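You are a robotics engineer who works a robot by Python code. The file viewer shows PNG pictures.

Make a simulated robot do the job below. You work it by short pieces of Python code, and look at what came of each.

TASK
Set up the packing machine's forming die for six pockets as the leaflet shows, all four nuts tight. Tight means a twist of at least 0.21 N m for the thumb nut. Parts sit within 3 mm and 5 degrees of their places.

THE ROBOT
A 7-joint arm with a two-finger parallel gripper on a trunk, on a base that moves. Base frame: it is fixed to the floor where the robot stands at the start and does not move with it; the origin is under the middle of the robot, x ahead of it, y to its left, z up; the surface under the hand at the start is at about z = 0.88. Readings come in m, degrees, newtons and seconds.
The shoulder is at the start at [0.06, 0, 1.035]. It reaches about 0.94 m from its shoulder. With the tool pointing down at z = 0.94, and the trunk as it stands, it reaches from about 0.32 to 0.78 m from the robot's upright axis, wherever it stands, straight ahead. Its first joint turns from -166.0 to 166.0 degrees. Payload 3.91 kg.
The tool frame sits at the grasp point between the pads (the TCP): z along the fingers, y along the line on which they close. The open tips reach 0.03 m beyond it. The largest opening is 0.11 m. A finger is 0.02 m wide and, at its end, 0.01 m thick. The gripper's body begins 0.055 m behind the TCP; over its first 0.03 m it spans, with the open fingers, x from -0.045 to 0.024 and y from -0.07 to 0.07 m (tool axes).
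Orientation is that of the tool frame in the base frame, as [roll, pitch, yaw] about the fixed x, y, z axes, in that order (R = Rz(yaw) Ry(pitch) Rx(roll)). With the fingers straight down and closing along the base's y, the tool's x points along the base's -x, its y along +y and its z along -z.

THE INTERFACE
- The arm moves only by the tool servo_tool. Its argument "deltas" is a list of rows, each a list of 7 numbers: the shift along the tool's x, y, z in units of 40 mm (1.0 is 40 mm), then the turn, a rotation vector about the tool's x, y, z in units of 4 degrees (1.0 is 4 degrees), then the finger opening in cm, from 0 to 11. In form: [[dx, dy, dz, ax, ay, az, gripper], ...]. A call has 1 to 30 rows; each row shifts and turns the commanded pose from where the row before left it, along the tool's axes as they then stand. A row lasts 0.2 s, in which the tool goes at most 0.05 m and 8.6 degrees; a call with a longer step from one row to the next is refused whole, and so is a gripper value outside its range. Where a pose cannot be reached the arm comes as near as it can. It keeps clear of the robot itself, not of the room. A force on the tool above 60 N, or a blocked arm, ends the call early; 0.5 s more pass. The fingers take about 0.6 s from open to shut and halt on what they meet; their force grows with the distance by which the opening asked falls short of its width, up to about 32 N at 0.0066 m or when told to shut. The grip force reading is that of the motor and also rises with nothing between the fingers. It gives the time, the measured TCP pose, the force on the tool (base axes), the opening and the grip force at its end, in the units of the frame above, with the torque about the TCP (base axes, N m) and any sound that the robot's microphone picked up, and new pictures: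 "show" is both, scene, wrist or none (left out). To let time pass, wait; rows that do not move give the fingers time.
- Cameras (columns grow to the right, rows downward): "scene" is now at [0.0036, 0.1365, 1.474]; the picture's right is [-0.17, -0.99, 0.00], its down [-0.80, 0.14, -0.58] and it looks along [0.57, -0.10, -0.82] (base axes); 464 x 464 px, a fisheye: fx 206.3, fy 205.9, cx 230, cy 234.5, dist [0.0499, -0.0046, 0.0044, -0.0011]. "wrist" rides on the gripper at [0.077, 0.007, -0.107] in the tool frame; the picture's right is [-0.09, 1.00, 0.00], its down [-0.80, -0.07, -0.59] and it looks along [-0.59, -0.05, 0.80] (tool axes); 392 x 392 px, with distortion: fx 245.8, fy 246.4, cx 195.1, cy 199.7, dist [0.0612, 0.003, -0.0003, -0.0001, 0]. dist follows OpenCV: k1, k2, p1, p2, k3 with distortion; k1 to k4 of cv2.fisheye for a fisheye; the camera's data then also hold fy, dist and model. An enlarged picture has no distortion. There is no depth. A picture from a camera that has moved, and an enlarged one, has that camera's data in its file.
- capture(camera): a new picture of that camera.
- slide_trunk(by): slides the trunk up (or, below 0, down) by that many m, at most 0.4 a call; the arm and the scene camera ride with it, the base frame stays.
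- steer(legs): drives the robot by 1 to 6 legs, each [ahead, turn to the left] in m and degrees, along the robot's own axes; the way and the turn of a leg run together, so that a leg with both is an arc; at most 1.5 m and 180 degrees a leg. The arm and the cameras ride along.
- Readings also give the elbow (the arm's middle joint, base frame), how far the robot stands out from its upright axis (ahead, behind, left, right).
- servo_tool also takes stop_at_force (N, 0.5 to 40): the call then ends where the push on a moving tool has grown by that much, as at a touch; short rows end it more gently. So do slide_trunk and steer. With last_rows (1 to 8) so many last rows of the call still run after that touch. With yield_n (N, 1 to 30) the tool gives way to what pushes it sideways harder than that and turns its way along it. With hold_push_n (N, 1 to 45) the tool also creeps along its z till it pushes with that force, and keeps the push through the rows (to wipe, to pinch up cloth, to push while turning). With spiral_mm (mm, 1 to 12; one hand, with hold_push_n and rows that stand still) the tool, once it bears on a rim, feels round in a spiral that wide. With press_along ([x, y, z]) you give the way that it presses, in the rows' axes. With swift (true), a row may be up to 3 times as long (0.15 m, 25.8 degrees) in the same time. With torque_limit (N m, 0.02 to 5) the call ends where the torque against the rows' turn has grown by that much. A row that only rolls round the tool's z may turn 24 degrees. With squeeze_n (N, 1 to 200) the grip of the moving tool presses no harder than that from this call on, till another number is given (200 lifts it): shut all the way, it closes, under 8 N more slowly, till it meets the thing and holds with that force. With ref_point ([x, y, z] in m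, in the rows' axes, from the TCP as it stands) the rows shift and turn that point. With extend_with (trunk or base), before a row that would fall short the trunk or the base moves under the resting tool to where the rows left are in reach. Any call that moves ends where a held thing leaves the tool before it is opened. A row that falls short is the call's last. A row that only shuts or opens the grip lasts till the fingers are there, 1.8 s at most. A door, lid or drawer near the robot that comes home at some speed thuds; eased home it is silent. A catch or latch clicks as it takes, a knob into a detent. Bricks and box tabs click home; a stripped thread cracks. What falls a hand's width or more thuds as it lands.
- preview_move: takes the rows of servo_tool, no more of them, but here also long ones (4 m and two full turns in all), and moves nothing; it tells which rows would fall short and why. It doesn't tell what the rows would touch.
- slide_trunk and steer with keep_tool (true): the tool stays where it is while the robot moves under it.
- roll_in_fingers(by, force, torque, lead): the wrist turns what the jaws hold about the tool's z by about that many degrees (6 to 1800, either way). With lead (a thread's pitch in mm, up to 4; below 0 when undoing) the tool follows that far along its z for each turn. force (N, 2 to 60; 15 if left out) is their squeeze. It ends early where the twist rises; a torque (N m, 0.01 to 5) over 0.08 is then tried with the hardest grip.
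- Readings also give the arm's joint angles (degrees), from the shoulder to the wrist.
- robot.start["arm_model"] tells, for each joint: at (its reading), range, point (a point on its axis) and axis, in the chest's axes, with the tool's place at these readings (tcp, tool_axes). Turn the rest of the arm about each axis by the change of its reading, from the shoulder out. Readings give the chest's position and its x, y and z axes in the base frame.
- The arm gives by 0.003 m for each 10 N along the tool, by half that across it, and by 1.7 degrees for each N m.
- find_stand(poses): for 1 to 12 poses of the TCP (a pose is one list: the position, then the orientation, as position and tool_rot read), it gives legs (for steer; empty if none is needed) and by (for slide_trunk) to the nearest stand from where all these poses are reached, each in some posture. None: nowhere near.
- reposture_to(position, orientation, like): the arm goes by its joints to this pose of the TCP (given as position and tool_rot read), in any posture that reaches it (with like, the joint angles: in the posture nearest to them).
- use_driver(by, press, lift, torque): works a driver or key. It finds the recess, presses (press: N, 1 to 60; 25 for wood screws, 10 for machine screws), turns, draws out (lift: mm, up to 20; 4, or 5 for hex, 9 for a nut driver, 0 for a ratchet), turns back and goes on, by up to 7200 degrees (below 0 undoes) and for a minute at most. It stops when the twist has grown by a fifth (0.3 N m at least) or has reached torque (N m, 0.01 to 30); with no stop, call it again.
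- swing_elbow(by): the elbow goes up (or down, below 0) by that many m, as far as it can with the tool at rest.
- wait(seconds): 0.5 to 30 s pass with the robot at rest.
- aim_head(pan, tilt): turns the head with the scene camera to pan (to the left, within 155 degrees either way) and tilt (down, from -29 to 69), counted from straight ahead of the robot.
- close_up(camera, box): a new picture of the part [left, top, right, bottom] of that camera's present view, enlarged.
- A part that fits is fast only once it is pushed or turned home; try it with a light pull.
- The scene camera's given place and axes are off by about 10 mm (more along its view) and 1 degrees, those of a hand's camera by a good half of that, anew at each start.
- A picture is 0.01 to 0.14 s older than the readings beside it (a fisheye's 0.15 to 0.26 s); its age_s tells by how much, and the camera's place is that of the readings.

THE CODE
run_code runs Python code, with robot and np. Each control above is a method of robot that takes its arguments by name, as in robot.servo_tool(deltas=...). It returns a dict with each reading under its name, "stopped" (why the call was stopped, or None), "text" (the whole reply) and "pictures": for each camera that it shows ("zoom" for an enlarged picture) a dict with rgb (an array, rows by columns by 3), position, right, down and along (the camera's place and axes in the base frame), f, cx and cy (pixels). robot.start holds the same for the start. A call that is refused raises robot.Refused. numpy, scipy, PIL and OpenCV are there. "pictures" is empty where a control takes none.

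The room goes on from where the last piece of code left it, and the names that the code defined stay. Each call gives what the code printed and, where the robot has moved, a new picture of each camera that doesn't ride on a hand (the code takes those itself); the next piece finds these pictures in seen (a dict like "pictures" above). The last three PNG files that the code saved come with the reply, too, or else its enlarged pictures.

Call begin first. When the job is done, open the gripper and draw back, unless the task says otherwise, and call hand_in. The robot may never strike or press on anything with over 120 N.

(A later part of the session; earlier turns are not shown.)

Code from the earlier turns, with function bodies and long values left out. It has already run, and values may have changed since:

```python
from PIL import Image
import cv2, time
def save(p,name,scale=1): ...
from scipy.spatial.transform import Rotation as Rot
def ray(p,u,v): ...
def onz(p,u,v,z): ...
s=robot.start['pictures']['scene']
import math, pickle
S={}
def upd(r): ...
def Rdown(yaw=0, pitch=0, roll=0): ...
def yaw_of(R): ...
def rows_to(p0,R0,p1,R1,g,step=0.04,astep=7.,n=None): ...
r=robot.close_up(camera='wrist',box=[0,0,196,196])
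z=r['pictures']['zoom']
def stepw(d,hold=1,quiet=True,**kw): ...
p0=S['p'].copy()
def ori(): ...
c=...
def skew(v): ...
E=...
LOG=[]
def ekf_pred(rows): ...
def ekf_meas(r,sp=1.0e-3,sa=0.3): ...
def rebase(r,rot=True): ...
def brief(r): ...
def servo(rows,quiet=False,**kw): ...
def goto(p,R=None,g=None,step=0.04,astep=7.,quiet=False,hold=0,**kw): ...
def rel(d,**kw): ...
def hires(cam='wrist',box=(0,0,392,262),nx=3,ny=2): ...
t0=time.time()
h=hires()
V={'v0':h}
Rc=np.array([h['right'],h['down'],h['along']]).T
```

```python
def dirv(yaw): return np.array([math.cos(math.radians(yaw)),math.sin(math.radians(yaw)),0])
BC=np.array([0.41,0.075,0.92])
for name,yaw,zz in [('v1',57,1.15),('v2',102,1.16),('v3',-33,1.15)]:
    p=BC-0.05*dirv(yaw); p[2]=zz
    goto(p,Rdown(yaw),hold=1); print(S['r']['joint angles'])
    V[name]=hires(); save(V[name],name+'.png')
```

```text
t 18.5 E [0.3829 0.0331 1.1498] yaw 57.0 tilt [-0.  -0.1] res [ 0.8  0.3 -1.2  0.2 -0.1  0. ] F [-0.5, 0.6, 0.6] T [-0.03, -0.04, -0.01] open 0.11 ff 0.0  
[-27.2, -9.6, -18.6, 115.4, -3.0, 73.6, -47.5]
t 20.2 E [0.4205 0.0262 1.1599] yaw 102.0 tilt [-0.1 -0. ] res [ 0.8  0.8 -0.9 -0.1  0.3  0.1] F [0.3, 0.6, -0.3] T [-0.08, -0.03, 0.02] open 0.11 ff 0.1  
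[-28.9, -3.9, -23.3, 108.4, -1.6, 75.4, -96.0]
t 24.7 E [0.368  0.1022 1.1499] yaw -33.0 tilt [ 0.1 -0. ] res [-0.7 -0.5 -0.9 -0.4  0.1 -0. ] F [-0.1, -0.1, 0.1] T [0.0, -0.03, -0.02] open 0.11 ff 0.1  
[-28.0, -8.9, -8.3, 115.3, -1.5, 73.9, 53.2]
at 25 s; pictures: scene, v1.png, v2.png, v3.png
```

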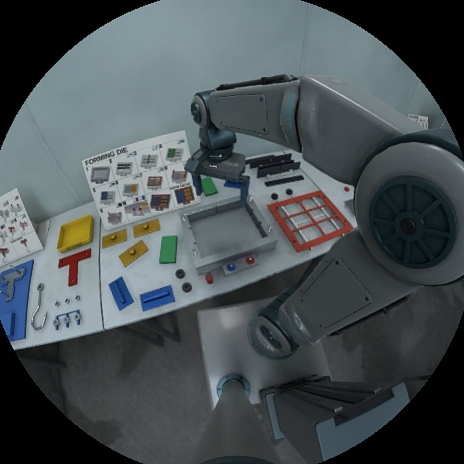

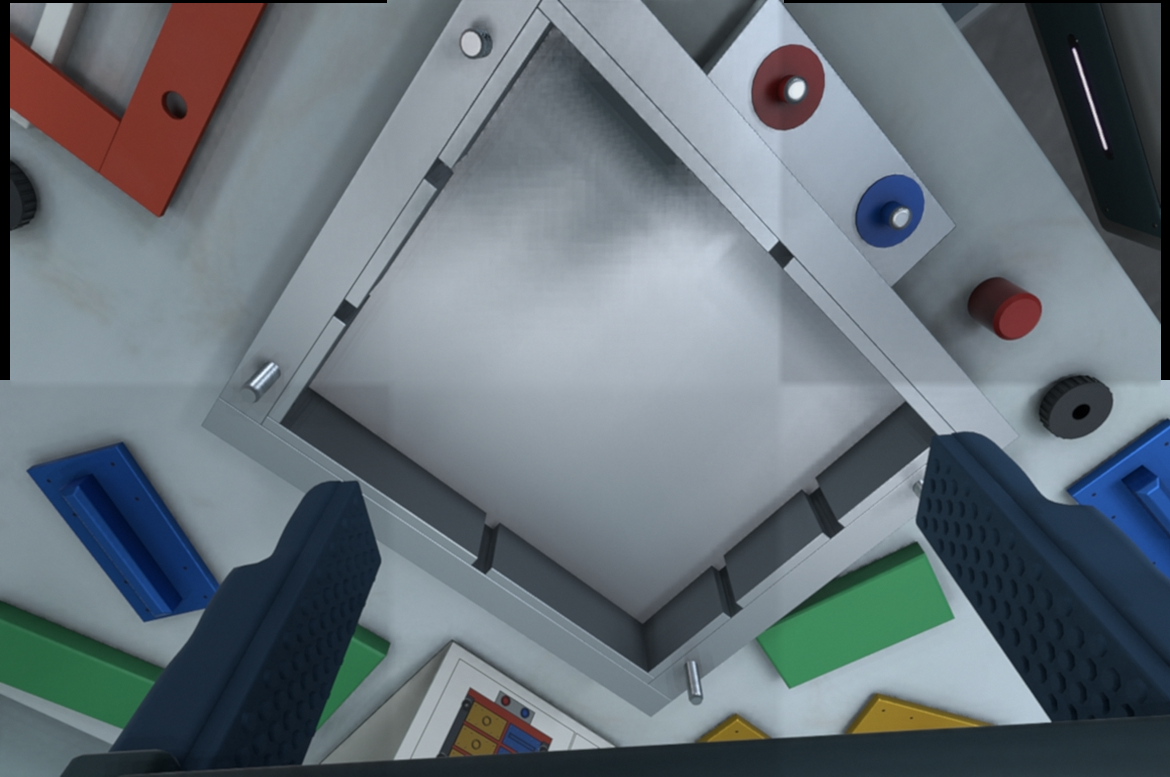

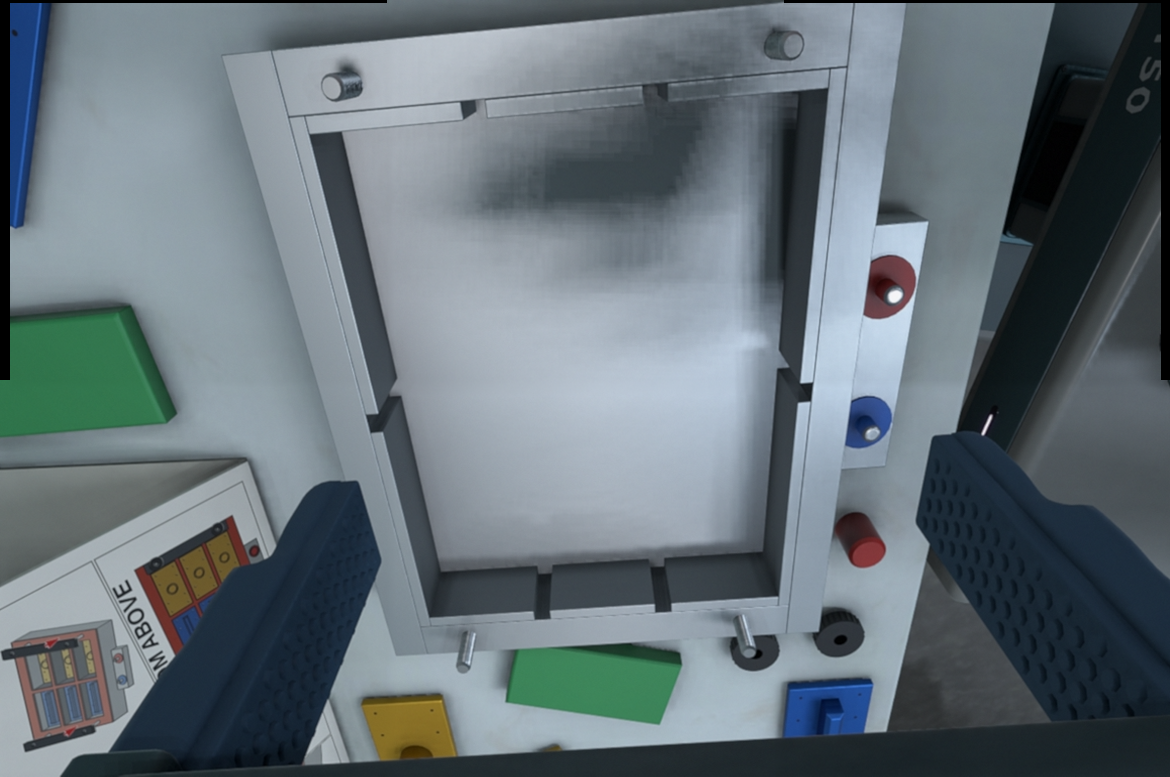

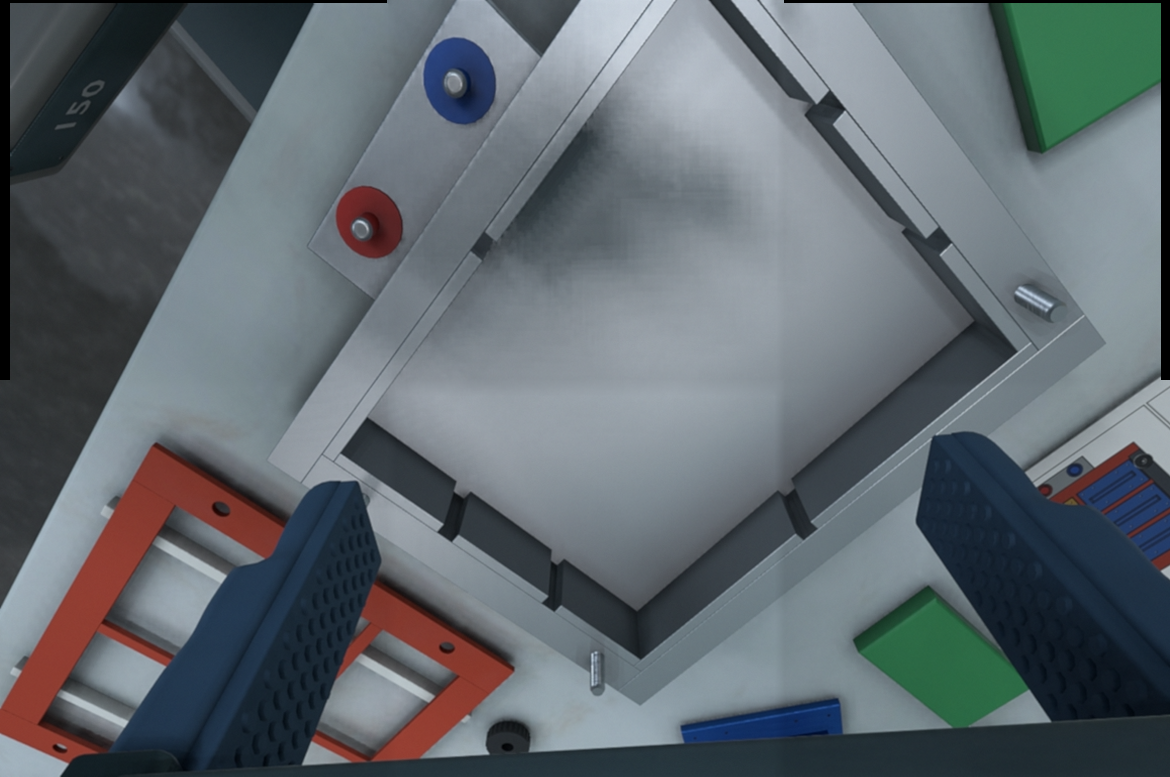

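```python
p=BC-0.05*dirv(-78); p[2]=1.15
goto(p,Rdown(-78),hold=1); V['v4']=hires(); save(V['v4'],'v4.png')
goto([0.47,0.07,1.16],Rdown(12,pitch=-22),hold=1); print(E['R'][:,2]); V['v5']=hires(); save(V['v5'],'v5.png')
goto([0.38,-0.03,1.13],Rdown(12,roll=-22),hold=1); print(E['R'][:,2]); V['v6']=hires(); save(V['v6'],'v6.png')
```

```text
t 26.5 E [0.3996 0.124  1.15  ] yaw -78.0 tilt [0. 0.] res [ 0.1  0.8 -0.   0.2  0.1  0. ] F [-0.4, 0.1, 1.1] T [0.01, -0.02, -0.04] open 0.11 ff 0.0  
t 29.9 E [0.47   0.0699 1.1601] yaw 12.0 tilt [  0. -22.] res [ 0.3 -0.6  0.5 -0.1 -0.2 -0.1] F [-0.9, 0.0, 0.9] T [0.02, -0.01, 0.02] open 0.11 ff 0.0  
[ 0.3672  0.0774 -0.9269]
t 31.5 E [ 0.3801 -0.0299  1.1302] yaw 12.0 tilt [-22.  -0.] res [ 0.6  0.9  1.5 -0.  -0.3 -0. ] F [0.3, 0.1, 0.3] T [-0.02, 0.02, 0.02] open 0.11 ff 0.0  
[-0.0772  0.3659 -0.9275]
at 32 s; pictures: scene, v4.png, v5.png, v6.png
```

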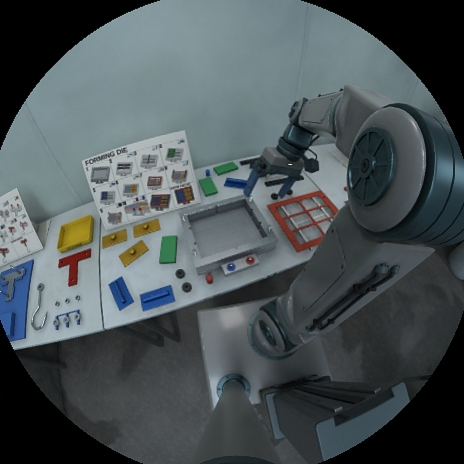

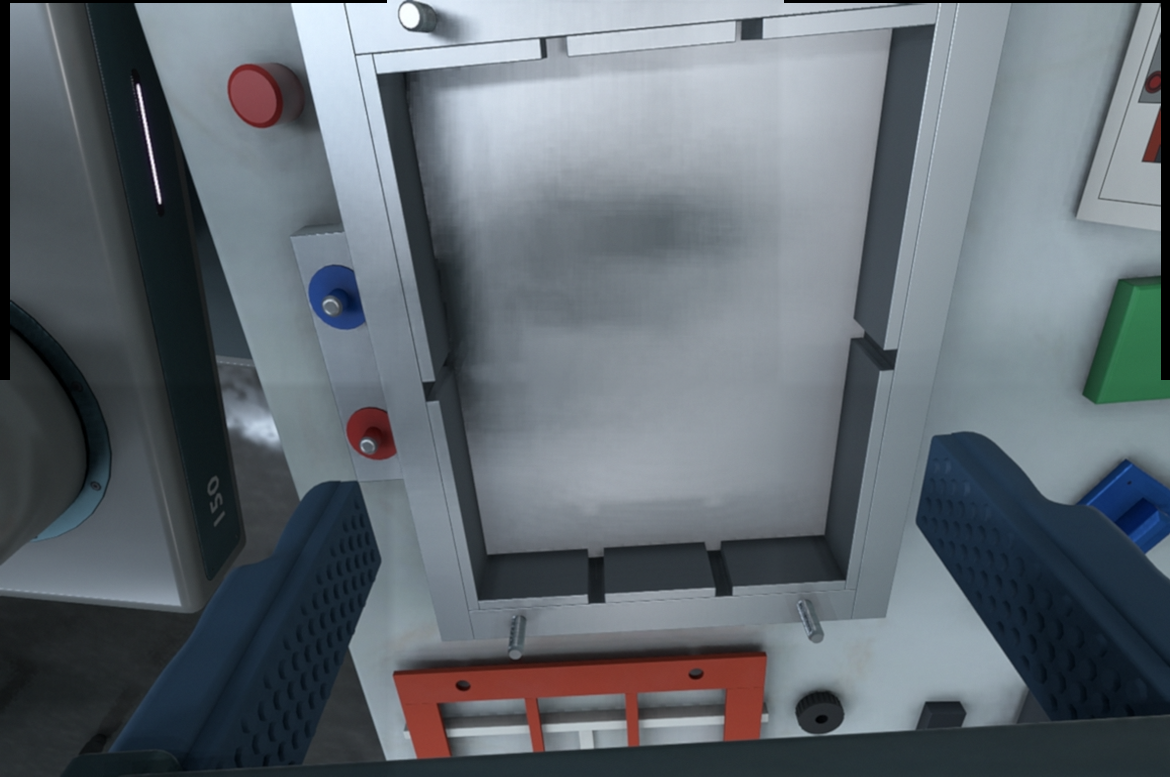

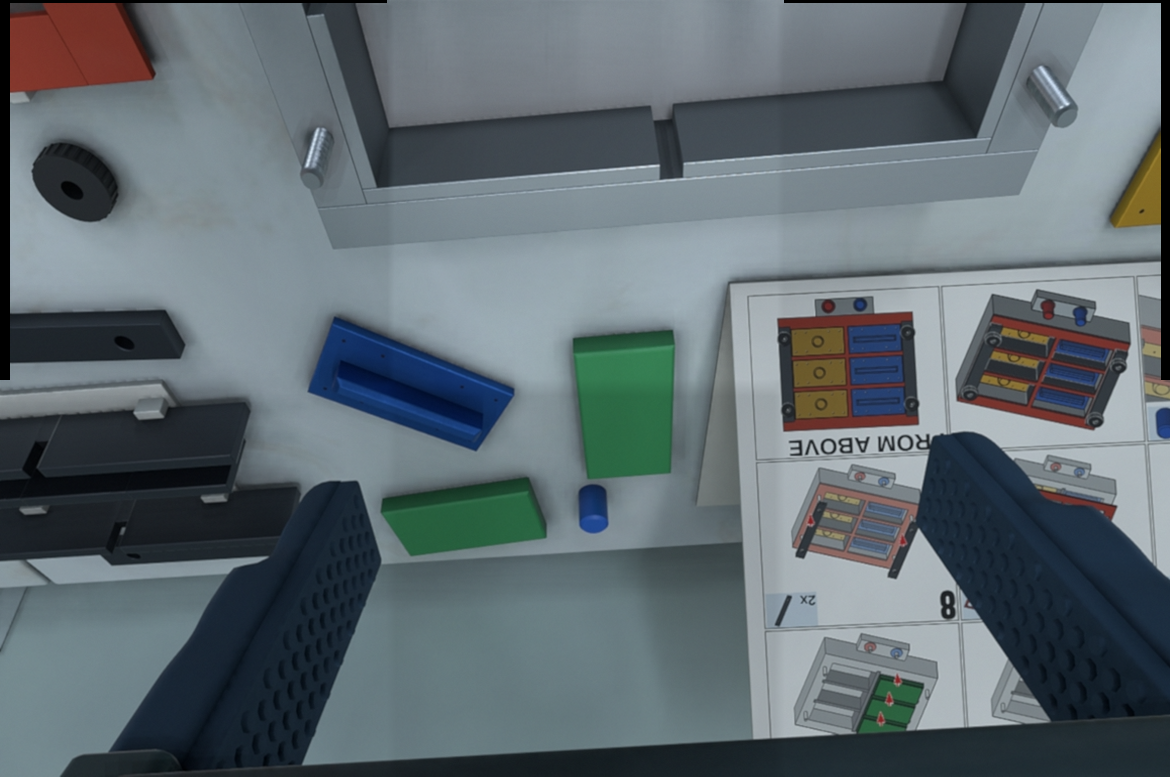

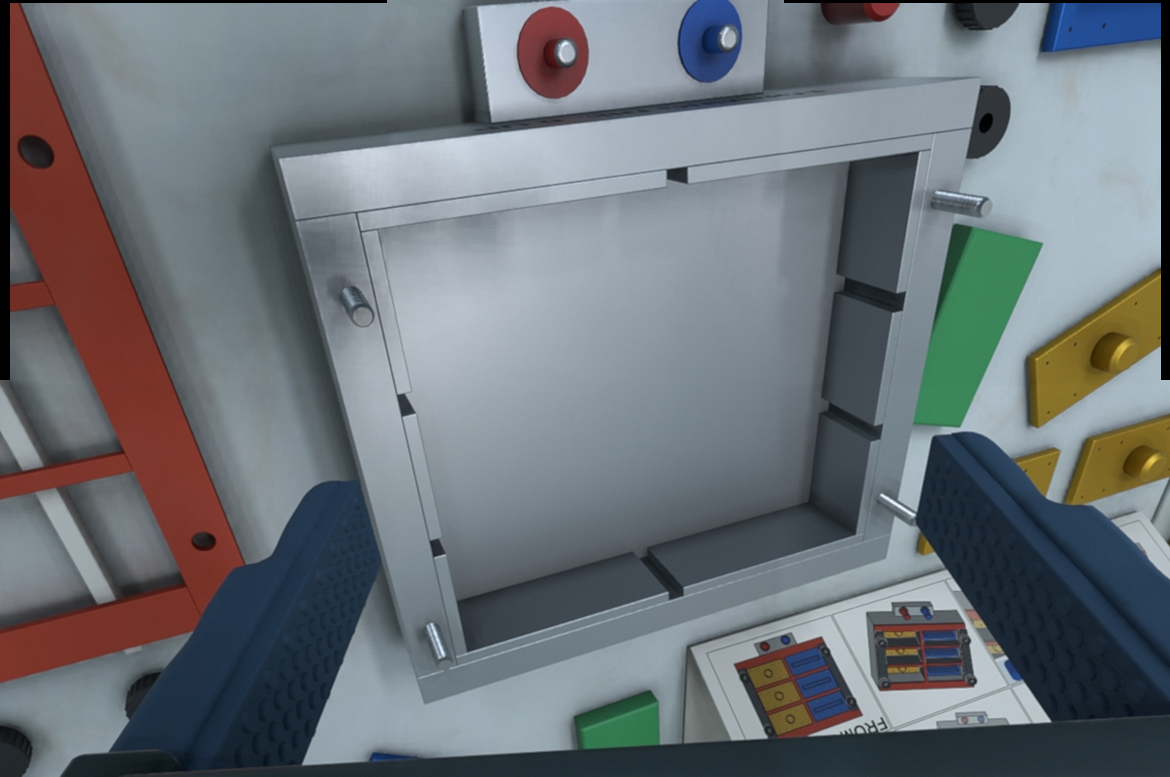

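```python
from scipy.optimize import least_squares
obs={
'v0':dict(oFR=(205,115),oFL=(1068,48),oBR=(370,655),oBL=(920,628),iFR=(303,190),iFL=(968,141),iBR=(411,616),iBL=(876,593),fBR=(426,567),fBL=(851,545),sFR=(252,272),sFL=(1032,219),sBL=(934,591),nR=(522,13)),
'v1':dict(oBR=(202,425),oBL=(651,716),oFL=(1018,437),iBR=(281,424),iBL=(649,670),iFR=(552,24),fBR=(309,386),fBL=(643,623),sFR=(473,43),sBR=(252,394),sBL=(696,697),nR=(796,89),nB=(901,217)),
'v2':dict(oBR=(222,55),oBL=(396,655),iBR=(310,134),iFR=(828,88),iBL=(430,617),iFL=(779,596),fBL=(440,572),fFL=(763,552),sBR=(333,86),sFR=(792,44),sBL=(464,666),sFL=(749,650),nR=(894,295),nB=(871,433)),
'v3':dict(oFR=(268,459),oBR=(640,704),oBL=(1105,342),iFR=(341,454),iBR=(639,659),iBL=(1018,351),fFR=(368,417),fBR=(637,611),fBL=(973,321),sBR=(597,688),sBL=(1055,312),nR=(361,229),nB=(454,82)),
'v4':dict(oFR=(442,641),oBR=(886,617),iFL=(377,74),iBL=(935,24),iFR=(478,601),iBR=(846,580),fFR=(486,555),fBR=(825,535),sFL=(411,15),sFR=(515,653),sBR=(816,636),nB=(331,306),nR=(367,446)),
'v5':dict(oBR=(333,248),oBL=(1020,194),iBR=(377,187),iBL=(977,137),fBR=(389,128),fBL=(944,81),sBR=(312,179),sBL=(1065,115)),
'v6':dict(oFR=(278,158),oFL=(980,77),oBR=(425,703),oBL=(886,558),iFL=(918,152),iBR=(466,651),iBL=(856,535),fBL=(810,503),sFR=(361,315),sFL=(985,206),nR=(565,51),nB=(729,37))}
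ts=[];Rs=[]
for h in V.values():
    ts.append(h['rR'].T@(h['position']-h['rp'])); Rs.append(h['rR'].T@np.array([h['right'],h['down'],h['along']]).T)
print(np.array(ts))
t_nom=np.array([0.077,0.007,-0.107]); R_nom=Rot.from_matrix(np.array(Rs)).mean().as_matrix()
CAL=dict(t=t_nom.copy(),R=R_nom.copy(),fs=1.0)
def campose(h,cal=None):
    cal=cal or CAL
    return h['tp']+h['tR']@cal['t'], h['tR']@cal['R']
def proj(h,X,cal=None):
    cal=cal or CAL
    o,Rc=campose(h,cal); x=(np.atleast_2d(X)-o)@Rc
    return np.c_[h['cx']+h['f']*cal['fs']*x[:,0]/x[:,2],h['cy']+h['f']*cal['fs']*x[:,1]/x[:,2]]
def wray(h,u,v):
    o,Rc=campose(h); f=h['f']*CAL['fs']; d=Rc@np.array([(u-h['cx'])/f,(v-h['cy'])/f,1]); return o,d/np.linalg.norm(d)
def wz(h,u,v,z):
    o,d=wray(h,u,v); return o+d*(z-o[2])/d[2]
def tri(lst):
    A=np.zeros((3,3));b=np.zeros(3)
    for h,(u,v) in lst:
        o,d=wray(h,u,v); M=np.eye(3)-np.outer(d,d); A+=M;b+=M@o
    return np.linalg.solve(A,b)
names=sorted({k for o in obs.values() for k in o if sum(k in oo for oo in obs.values())>1})
X0=np.array([tri([(V[v],o[k]) for v,o in obs.items() if k in o]) for k in names])
vs=list(obs)
def unpack(x):
    cal=dict(t=t_nom+x[:3]*1e-3,R=R_nom@Rot.from_rotvec(x[3:6],degrees=True).as_matrix(),fs=1+x[6]*0.01)
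    return cal,x[7:7+6*len(vs)].reshape(-1,6),X0+x[7+6*len(vs):].reshape(-1,3)*1e-3
def resf(x,sp=0.4,sa=0.08):
    cal,dv,X=unpack(x); out=[x[:3]/5,x[3:6]/0.6,[x[6]/0.5],(dv/np.array([sp]*3+[sa]*3)).ravel()]
    for i,v in enumerate(vs):
        h=dict(V[v]); h['tp']=h['tp']+dv[i,:3]*1e-3; h['tR']=Rot.from_rotvec(dv[i,3:],degrees=True).as_matrix()@h['tR']
        ks=[k for k in obs[v] if k in names]
        out.append((proj(h,X[[names.index(k) for k in ks]],cal)-np.array([obs[v][k] for k in ks])).ravel()/0.8)
    return np.concatenate(out)
sol=least_squares(resf,np.zeros(7+6*len(vs)+3*len(names)),loss='soft_l1')
cal,dv,X=unpack(sol.x); print(sol.x[:7]); print(dv.round(2)); rr=sol.fun[7+6*len(vs):]*0.8; print('rms',rr.std(),np.abs(rr).max())
print('sd',np.sqrt(np.diag(np.linalg.inv(sol.jac.T@sol.jac)))[:7])
for k,x in zip(names,X): print(k,x)
```

```text
[[ 0.076   0.0073 -0.1073]
 [ 0.0766  0.0073 -0.1078]
 [ 0.0774  0.0077 -0.1068]
 [ 0.0748  0.0069 -0.106 ]
 [ 0.076   0.0092 -0.1076]
 [ 0.0756  0.0076 -0.106 ]
 [ 0.0778  0.0069 -0.1064]]
[ -1.1248 -12.3907   6.6495   0.338   -0.01    -0.2319   0.1137]
[[ 0.31 -0.03 -0.56 -0.04 -0.    0.08]
 [ 0.04 -0.09  0.61  0.07 -0.03  0.07]
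 [-0.12  0.09 -0.02 -0.05  0.07 -0.29]
 [-0.45 -0.1   0.   -0.05  0.09  0.03]
 [ 0.11  0.1  -0.31  0.13 -0.01 -0.09]
 [ 0.02  0.04 -0.13  0.02 -0.04 -0.05]
 [-0.   -0.02  1.05  0.02 -0.05  0.04]]
rms 0.5570127417356415 1.787621560812454
sd [0.8459 0.605  1.337  0.0929 0.1236 0.141  0.2495]
fBL [0.4944 0.2159 0.8942]
fBR [ 0.5388 -0.0073  0.8926]
fFR [ 0.3529 -0.0369  0.9038]
iBL [0.4941 0.2162 0.9369]
iBR [ 0.5382 -0.0071  0.9366]
iFL [0.3087 0.1797 0.9365]
iFR [ 0.3525 -0.0434  0.9369]
nB [0.2807 0.092  0.9145]
nR [0.2935 0.027  0.9143]
oBL [0.5133 0.2466 0.9362]
oBR [ 0.5666 -0.0278  0.9366]
oFL [0.2805 0.2008 0.9356]
oFR [ 0.3341 -0.0734  0.9359]
sBL [0.4724 0.226  0.963 ]
sBR [ 0.5216 -0.0247  0.9627]
sFL [0.3254 0.1973 0.9635]
sFR [ 0.3746 -0.0539  0.9632]
at 32 s; pictures: none, as the robot has not moved
```

```python
CAL0=dict(CAL); CAL.update(cal)
goto([0.40,0.07,1.10],Rdown(12),hold=1)
def draw(h,pts,col=(255,255,0),img=None,r=3):
    im=h['rgb'].copy() if img is None else img
    for u,v in proj(h,np.array(pts)): cv2.circle(im,(int(round(u*16)),int(round(v*16))),r*16,col,1,cv2.LINE_AA,4)
    return im
def zoom(box,cam='wrist'):
    t=robot.close_up(camera=cam,box=[float(b) for b in box])['pictures']['zoom']
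    t=dict(t); t.update(tp=E['p'].copy(),tR=E['R'].copy(),cam=cam); return t
def grip(g,n=1,**kw):
    S['g']=g; return servo([[0,0,0,0,0,0,g]]*n,**kw)
ims=[]
for g in [11,4,0]:
    r=grip(g,2); h=hires(box=(65,120,327,251),nx=2,ny=1); o=r['opening']/2
    P=np.array([[sx*0.01,sy*(o+t),z] for sx in(-1,1) for sy in (-1,1) for t,z in((0,0.03),(0.01,0.03),(0,0))])
    im=draw(h,E['p']+P@E['R'].T); ims.append(im); V['f%d'%g]=h
Image.fromarray(np.vstack(ims)).save('a.png'); print(ims[0].shape)
```

```text
t 33.0 E [0.3999 0.0704 1.0996] yaw 12.0 tilt [ 0. -0.] res [-1.   2.6 -3.  -0.2 -0.2 -0. ] F [0.2, -0.3, -0.2] T [0.05, 0.01, -0.02] open 0.11 ff 0.2  
t 33.6 E [0.3999 0.0706 1.0994] yaw 12.0 tilt [ 0. -0.] res [-0.1  1.4 -1.  -0.1 -0.2  0.1] F [0.5, 0.8, 0.2] T [-0.01, -0.01, 0.02] open 0.11 ff 0.0  
   >> mean force: [0.23, 0.51, -0.05]
t 34.6 E [0.3999 0.0706 1.0994] yaw 12.0 tilt [ 0. -0.] res [-0.1  1.4 -1.  -0.2 -0.2  0.1] F [-0.8, -1.3, 0.9] T [-0.03, 0.02, -0.01] open 0.0401 ff 0.1  
   >> mean force: [-0.06, 0.13, -0.21]
t 35.4 E [0.3999 0.0706 1.0994] yaw 12.0 tilt [ 0. -0.] res [-0.1  1.5 -1.1 -0.2 -0.2  0.1] F [0.4, 0.2, 0.4] T [-0.03, 0.01, 0.0] open 0.0 ff 25.6  
   >> mean force: [-0.13, 0.03, -0.26]
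(392, 780, 3)
at 35 s; pictures: scene, a.png
```

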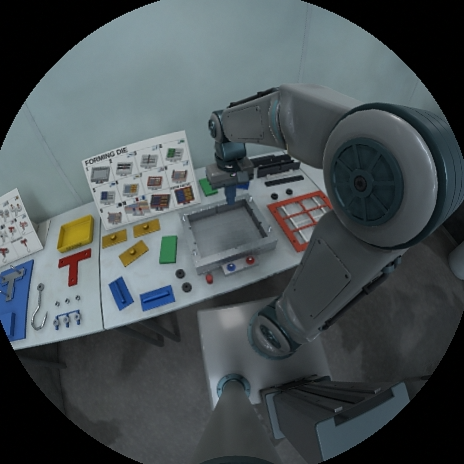

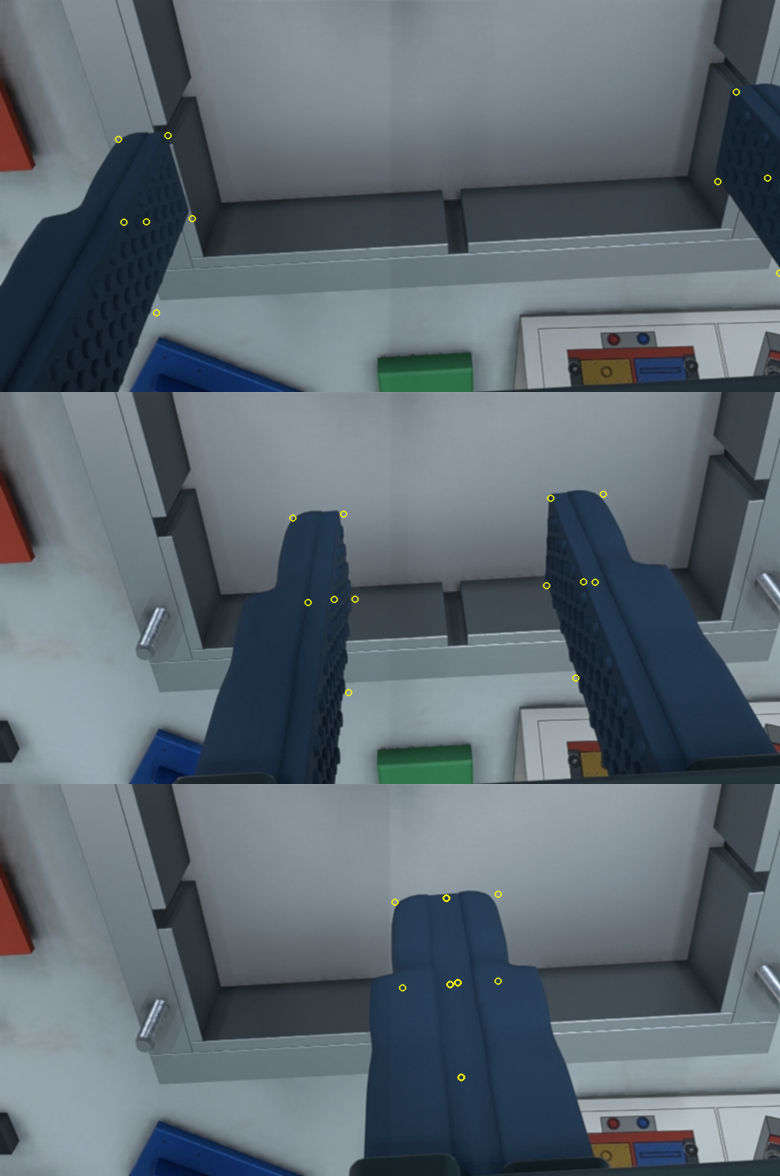

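```python
PTS=dict(zip(names,X))
BY=11.1; B0=np.mean([PTS[k] for k in ['iBL','iBR','iFL','iFR']],0); B0[2]=0
RB=Rot.from_euler('z',BY,degrees=True).as_matrix()
def b2w(u,v,z): return B0+RB@np.array([u,v,z])
def w2b(p): return (np.array(p)-B0)@RB
for k in names: print(k,(w2b(PTS[k])*1e3).round(1))
goto([0.64,-0.22,1.12],Rdown(12),g=11,hold=1); V['d0']=hires(); save(V['d0'],'a.png')
goto([0.70,-0.17,1.12],Rdown(-78),hold=1); V['d1']=hires(); save(V['d1'],'b.png')
print(S['r']['joint angles'])
```

```text
fBL [ 94.6 113.5 894.2]
fBR [  95.2 -114.1  892.6]
fFR [ -92.9 -107.4  903.8]
iBL [ 94.4 113.8 936.9]
iBR [  94.7 -113.9  936.6]
iFL [-94.5 113.6 936.5]
iFR [ -94.5 -113.6  936.9]
nB [-138.9   33.   914.5]
nR [-138.9  -33.2  914.3]
oBL [119.1 140.  936.2]
oBR [ 118.6 -139.6  936.6]
oFL [-118.2  139.8  935.6]
oFR [-118.4 -139.6  935.9]
sBL [ 75.  127.6 963. ]
sBR [  75.  -127.9  962.7]
sFL [-74.8 127.8 963.5]
sFR [ -74.9 -128.2  963.2]
t 38.0 E [ 0.6408 -0.2191  1.1205] yaw 12.1 tilt [ 0.1 -0. ] res [ 1.6  2.7  1.2 -0.1 -0.   0. ] F [0.0, 0.2, 0.4] T [0.0, 0.0, -0.01] open 0.1095 ff 0.1  
t 41.1 E [ 0.6993 -0.1703  1.1201] yaw -78.1 tilt [ 0. -0.] res [-2.8 -0.7  0.6 -0.1  0.2 -0. ] F [0.5, 0.4, 1.5] T [0.01, 0.0, 0.0] open 0.1095 ff 0.0  
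[4.7, 53.5, -37.3, 32.4, 29.4, 99.2, 54.1]
at 41 s; pictures: scene, a.png, b.png
```

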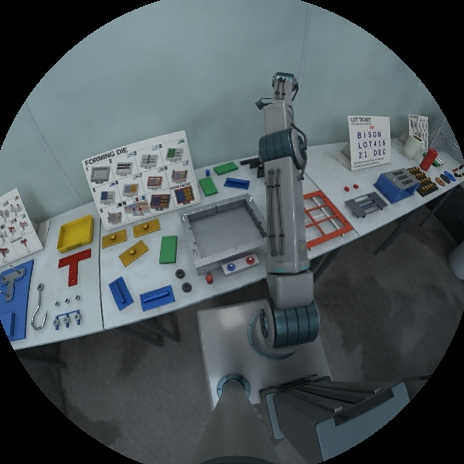

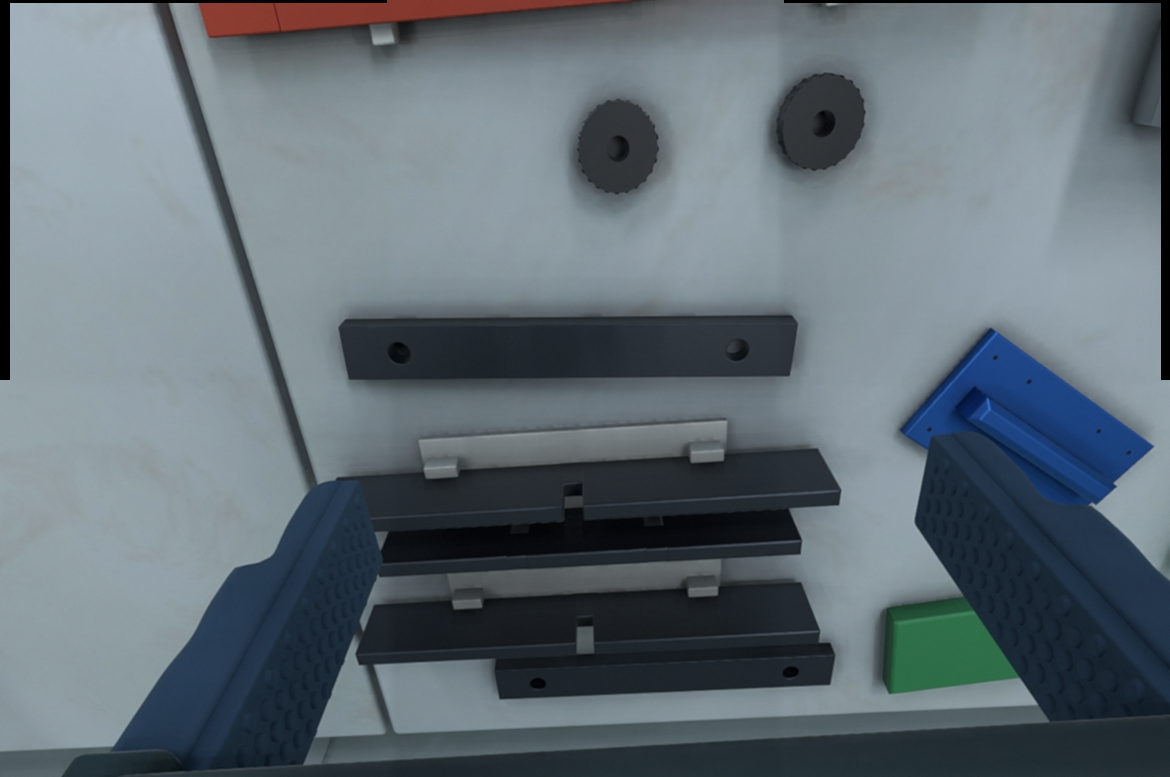

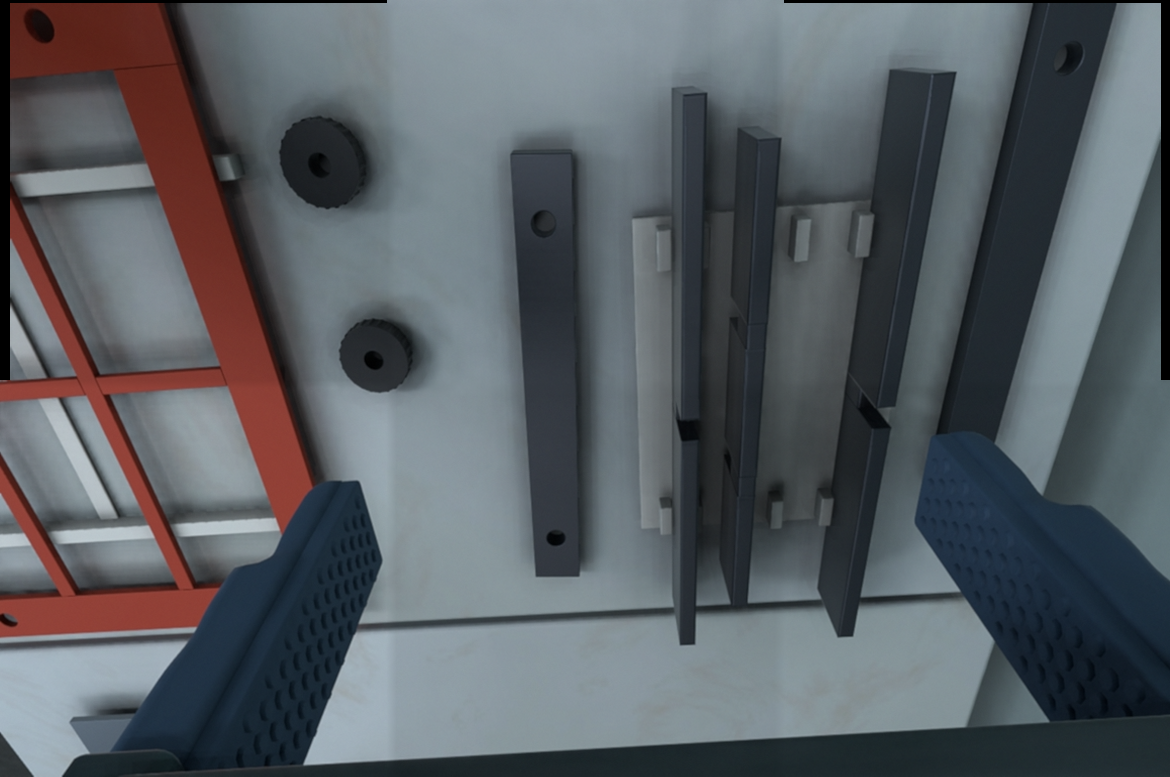

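```python
d0,d1=V['d0'],V['d1']
def T(*a,show=None):
    lst=list(zip(a[::2],a[1::2])); X=tri(lst); e=[np.linalg.norm(proj(h,X)[0]-uv) for h,uv in lst]
    if show: print(show,X,'box',(w2b(X)*1e3).round(1),'err',np.round(e,1))
    return X
T(d0,(839,491),d1,(683,94),show='A+ near');T(d0,(840,503),d1,(707,94),show='A+ far')
T(d0,(801,540),d1,(758,139),show='M+ near');T(d0,(801,553),d1,(781,138),show='M+ far')
T(d0,(380,563),d1,(733,604),show='M- near');T(d0,(380,576),d1,(748,603),show='M- far')
T(d0,(819,630),d1,(933,72),show='B+ near');T(d0,(819,642),d1,(956,72),show='B+ far')
T(d0,(357,652),d1,(838,636),show='B- near');T(d0,(358,664),d1,(853,635),show='B- far')
T(d0,(817,449),d1,(672,88),show='A+ bottom near');T(d0,(801,583),d1,(890,69),show='B+ bottom near');T(d0,(789,510),d1,(738,128),show='M+ bottom near')
T(d0,(737,350),d1,(543,223),show='bar1 hole+');T(d0,(399,353),d1,(556,538),show='bar1 hole-');T(d0,(791,672),d1,(1068,58),show='bar2 hole+')
T(d0,(797,322),d1,(511,153),show='bar1 +near');T(d0,(790,375),d1,(572,153),show='bar1 +far');T(d0,(339,327),d1,(536,576),show='bar1 -near');T(d0,(349,379),d1,(579,575),show='bar1 -far')
T(d0,(823,123),d1,(319,165),show='nut3');T(d0,(618,148),d1,(373,360),show='nut4')
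T(d0,(727,419),d1,(633,218),show='rack +near')
goto([0.66,-0.24,1.06],Rdown(-78),hold=1); V['d2']=hires(); save(V['d2'],'a.png')
goto([0.68,-0.10,1.06],Rdown(-78),hold=1); V['d3']=hires(); save(V['d3'],'b.png')
```

```text
A+ near [ 0.7126 -0.1082  0.927 ] box [ 246.3 -246.6  927. ] err [2.5 3.4]
A+ far [ 0.7194 -0.1065  0.927 ] box [ 253.4 -246.2  927. ] err [0.4 0.6]
M+ near [ 0.74   -0.1174  0.9267] box [ 271.4 -260.9  926.7] err [1.6 2.2]
M+ far [ 0.747  -0.1158  0.9273] box [ 278.7 -260.7  927.3] err [0.4 0.6]
M- near [ 0.7786 -0.3113  0.926 ] box [ 272.  -458.6  926. ] err [0.7 0.7]
M- far [ 0.7869 -0.3115  0.9243] box [ 280.1 -460.4  924.3] err [1.9 1.9]
B+ near [ 0.7913 -0.0923  0.9261] box [ 326.6 -246.2  926.1] err [1.4 2.2]
B+ far [ 0.7974 -0.0913  0.9285] box [ 332.8 -246.3  928.5] err [0.7 1.1]
B- near [ 0.8366 -0.3249  0.9258] box [ 326.3 -483.1  925.8] err [0.9 0.9]
B- far [ 0.845  -0.3246  0.9249] box [ 334.6 -484.5  924.9] err [2.1 2.2]
A+ bottom near [ 0.7125 -0.1081  0.8857] box [ 246.3 -246.5  885.7] err [1.3 1.7]
B+ bottom near [ 0.7903 -0.0927  0.8869] box [ 325.6 -246.3  886.9] err [1.3 1.9]
M+ bottom near [ 0.7379 -0.1172  0.9015] box [ 269.4 -260.3  901.5] err [3.6 4.9]
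bar1 hole+ [ 0.6693 -0.1591  0.8885] box [ 194.1 -288.2  888.5] err [1.5 1.7]
bar1 hole- [ 0.6898 -0.3081  0.8882] box [ 185.4 -438.4  888.2] err [1.5 1.3]
bar2 hole+ [ 0.8504 -0.0818  0.8919] box [ 386.6 -247.2  891.9] err [1.  1.6]
bar1 +near [ 0.6546 -0.136   0.8874] box [ 184.1 -262.7  887.4] err [0.9 1. ]
bar1 +far [ 0.6777 -0.1329  0.8888] box [ 207.4 -264.1  888.8] err [0.3 0.3]
bar1 -near [ 0.6815 -0.334   0.8878] box [ 172.4 -462.2  887.8] err [1.8 1.4]
bar1 -far [ 0.7048 -0.3309  0.8873] box [ 195.8 -463.7  887.3] err [2.1 1.8]
nut3 [ 0.5815 -0.1487  0.8903] box [ 109.9 -261.1  890.3] err [0.8 0.8]
nut4 [ 0.5991 -0.2236  0.89  ] box [ 112.7 -337.9  890. ] err [1.1 1. ]
rack +near [ 0.7054 -0.1539  0.8803] box [ 230.5 -290.1  880.3] err [0.5 0.6]
t 42.2 E [ 0.6595 -0.2402  1.0597] yaw -78.0 tilt [0. 0.] res [-1.8 -0.9 -1.2 -0.   0.1  0.1] F [0.6, -0.6, 0.0] T [0.0, -0.01, -0.01] open 0.1095 ff 0.0  
t 43.5 E [ 0.6799 -0.1002  1.0602] yaw -78.0 tilt [-0. -0.] res [-0.8 -0.7  1.  -0.1  0.2 -0. ] F [0.4, 0.5, 0.0] T [0.06, 0.0, 0.01] open 0.1095 ff 0.1
at 43 s; pictures: scene, a.png, b.png
```

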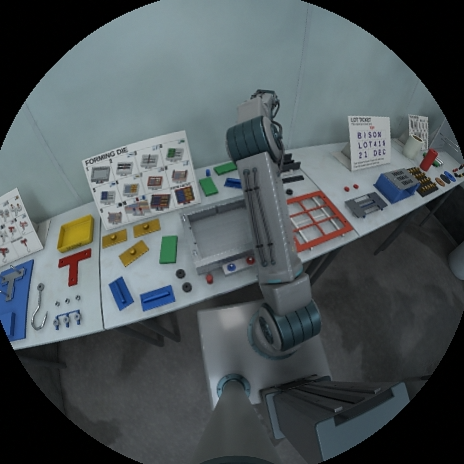

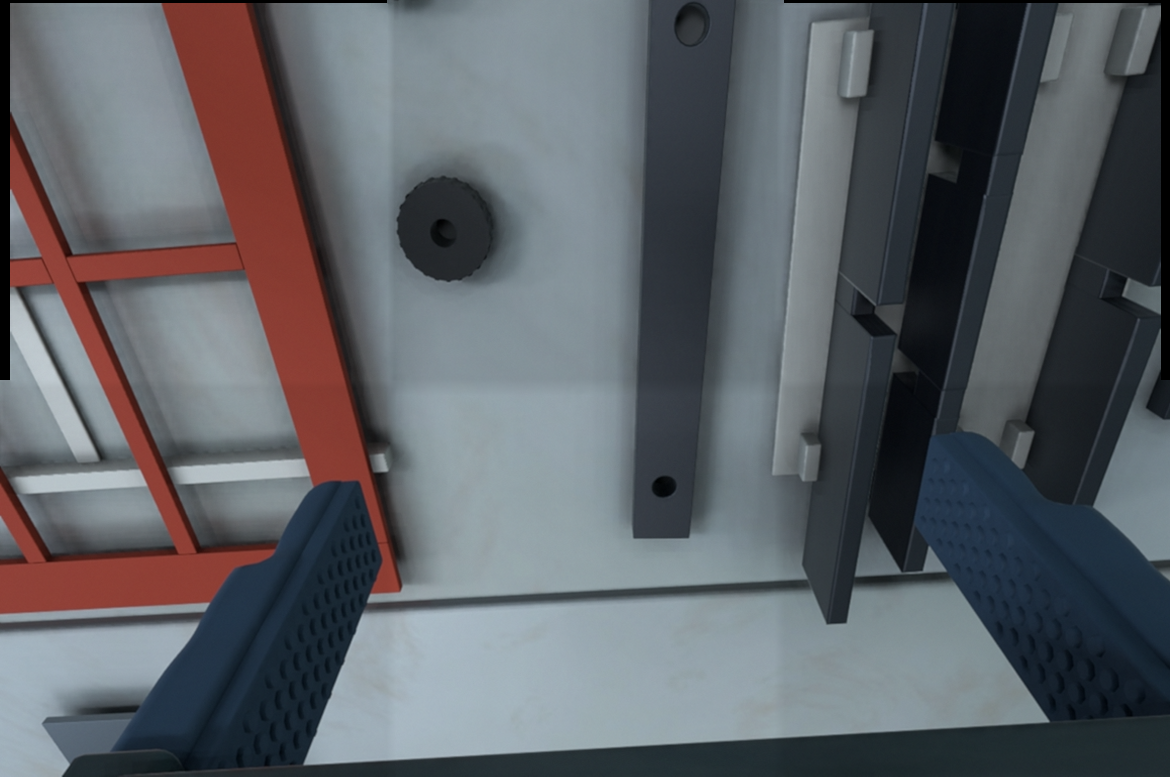

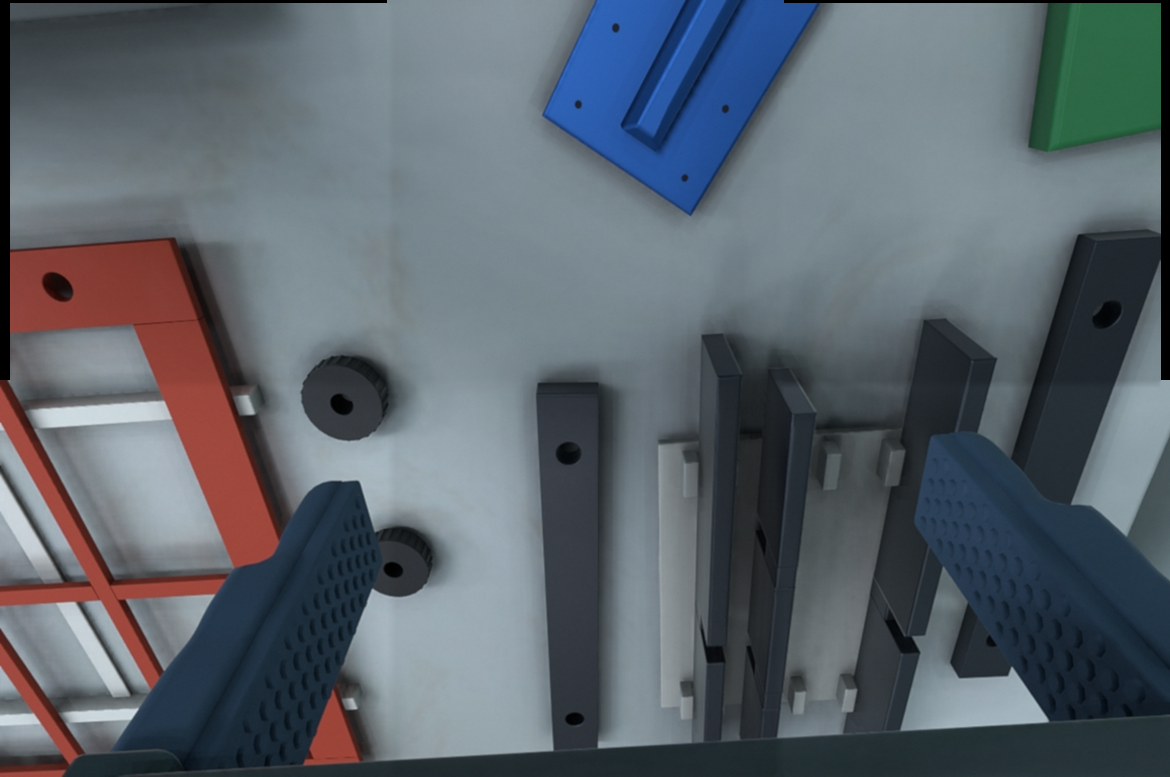

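```python
T(V['v3'],(93,108),V['v4'],(214,503),V['v2'],(1144,85),show='label')
T(V['v1'],(1075,38),V['v4'],(161,205),V['v2'],(996,409),show='led -y end')
T(V['v1'],(1106,150),V['v4'],(138,82),show='led +y end')
for h,uv in [(V['v1'],(945,5)),(V['v1'],(1160,322)),(V['v3'],(315,5)),(V['v3'],(5,600)),(V['v2'],(1052,5)),(V['v2'],(890,730))]: print('edge',w2b(wz(h,*uv,0.88)))
print('robot in box frame',w2b([0,0,0]))
def pose(p,R): return [*map(float,p),*map(float,Rot.from_matrix(R).as_euler('xyz',degrees=True))]
def fs(lst):
    r=robot.find_stand(poses=[pose(p,R) for p,R in lst]); print(r['text']); return r
fs([(b2w(0.330,-0.365,0.94),Rdown(-79))])
fs([(b2w(0.390,-0.32,0.91),Rdown(-79))])
fs([(b2w(0.250,-0.365,0.94),Rdown(-79)),(b2w(0.276,-0.36,0.94),Rdown(-79))])
fs([(b2w(-0.139,0.033,0.94),Rdown(11))])
fs([(b2w(0.390,-0.32,0.91),Rdown(-79)),(b2w(0.330,-0.365,0.94),Rdown(-79)),(b2w(-0.075,-0.128,0.98),Rdown(11)),(b2w(-0.03,0,0.95),Rdown(-79))])
r=robot.close_up(camera='scene',box=[150,250,420,464]); save(r['pictures']['zoom'],'a.png',2)
```

```text
label [ 0.1794 -0.0613  0.8379] box [-267.9  -97.9  837.9] err [8.4 5.6 3. ]
led -y end [0.1707 0.1028 0.8255] box [-244.8   64.8  825.5] err [1.8 2.6 1.6]
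led +y end [0.1739 0.156  0.8301] box [-231.4  116.3  830.1] err [0.6 0.6]
edge [-0.1986 -0.004   0.88  ]
edge [-0.1979  0.1798  0.88  ]
edge [-0.1964  0.0139  0.88  ]
edge [-0.1966 -0.372   0.88  ]
edge [-0.195  -0.1325  0.88  ]
edge [-0.2013  0.2845  0.88  ]
robot in box frame [-0.4321 -0.0032  0.    ]
legs: [[0.0, -18.4], [0.2372, 0.0], [0.0, 18.4]]
by: -0.2
legs: [[0.0, -18.4], [0.2372, 0.0], [0.0, 18.4]]
by: -0.2
legs: [[0.0, -18.4], [0.2372, 0.0], [0.0, 18.4]]
by: -0.2
legs: []
by: -0.1
legs: [[0.0, -18.4], [0.2372, 0.0], [0.0, 18.4]]
by: -0.2
at 43 s; pictures: scene, a.png
```

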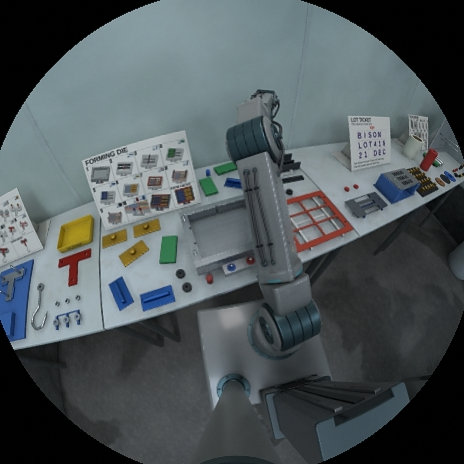

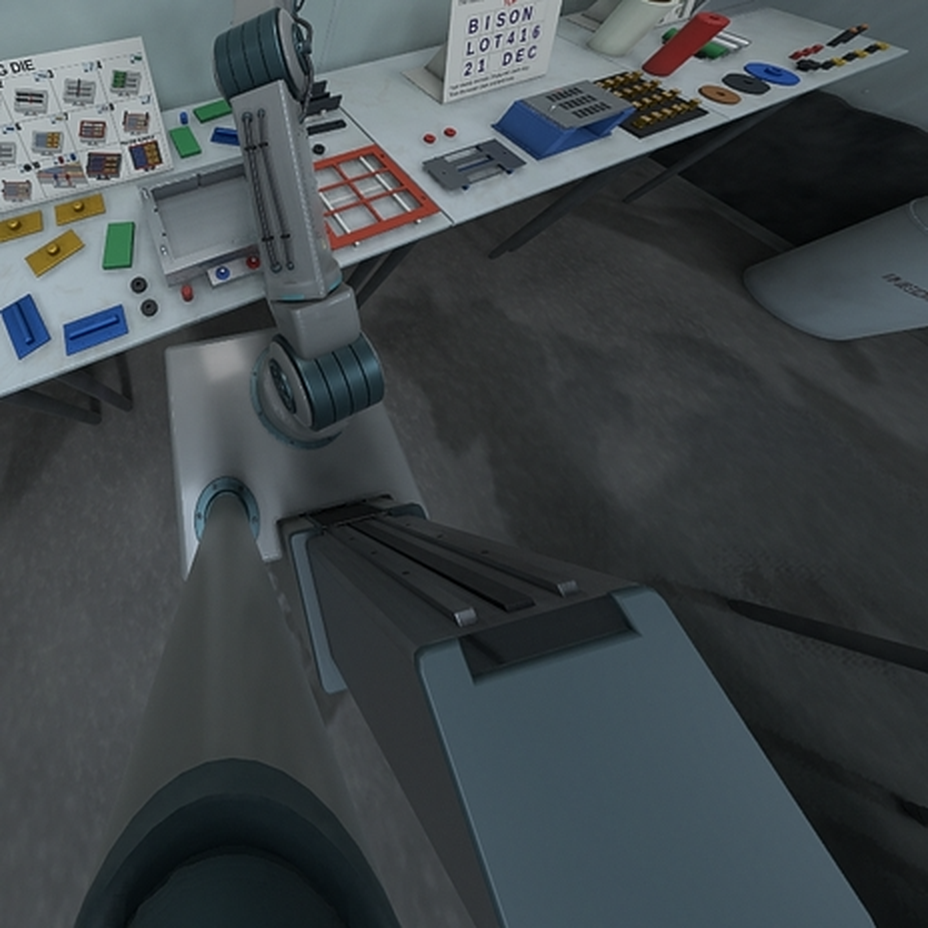

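```python
goto([0.55,-0.12,1.18],Rdown(-30)); goto([0.38,-0.05,1.20],Rdown(0),hold=1)
for uv in [(165,343),(179,335)]: print('leg foot',w2b(onz(s,*uv,0.0)))
for uv in [(197,309),(280,296)]: print('plate',onz(s,*uv,0.876))
ims=[]
for pan,tilt in [(-100,55),(-150,55),(120,55)]:
    r=upd(robot.aim_head(pan=pan,tilt=tilt)); ims.append(r['pictures']['scene']['rgb'])
Image.fromarray(np.hstack(ims)).save('a.png')
r=upd(robot.aim_head(pan=-15,tilt=60)); print(r['text'])
```

```text
t 45.2 E [ 0.5501 -0.1204  1.1795] yaw -30.0 tilt [-0.  0.] res [ 0.8 -1.7 -2.6  0.1 -0.   0.2] F [-0.8, 0.6, 1.2] T [0.01, 0.0, 0.0] open 0.1095 ff 0.1  
t 46.8 E [ 0.3802 -0.0505  1.1999] yaw 0.1 tilt [ 0. -0.] res [ 1.4 -2.1 -0.4 -0.4 -0.2  0.2] F [0.0, -0.9, -0.1] T [-0.01, 0.02, -0.03] open 0.1095 ff 0.0  
leg foot [-0.1292  0.508   0.    ]
leg foot [-0.1024  0.3957  0.    ]
plate [0.1731 0.206  0.876 ]
plate [ 0.1699 -0.0457  0.876 ]
t: 57.1
position: [0.3812, -0.0524, 1.1998]
tool_rot: [-179.8, 0.1, 180.0]
contact_force: [-0.6, -0.6, 0.3]
torque: [0.02, -0.01, 0.02]
opening: 0.1095
finger_force: 0.1
joint angles: [-24.6, -11.4, -27.9, 107.8, -5.6, 82.1, -2.1]
elbow: [0.0296, -0.0317, 1.4172]
trunk travel left (down, up): [-0.48, 0.13]
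robot x, y, heading: [-0.0, -0.0009, 0.0]
stands out: [0.426, 0.25, 0.258, 0.258]
chest position: [-0.0, 0.0006, 1.0361]
chest axes: [[1.0, 0.0, 0.0], [0.0, 1.0, -0.0001], [0.0, 0.0001, 1.0]]
head pan, tilt: [-14.9, 60.0]
at 57 s; pictures: scene, a.png
```

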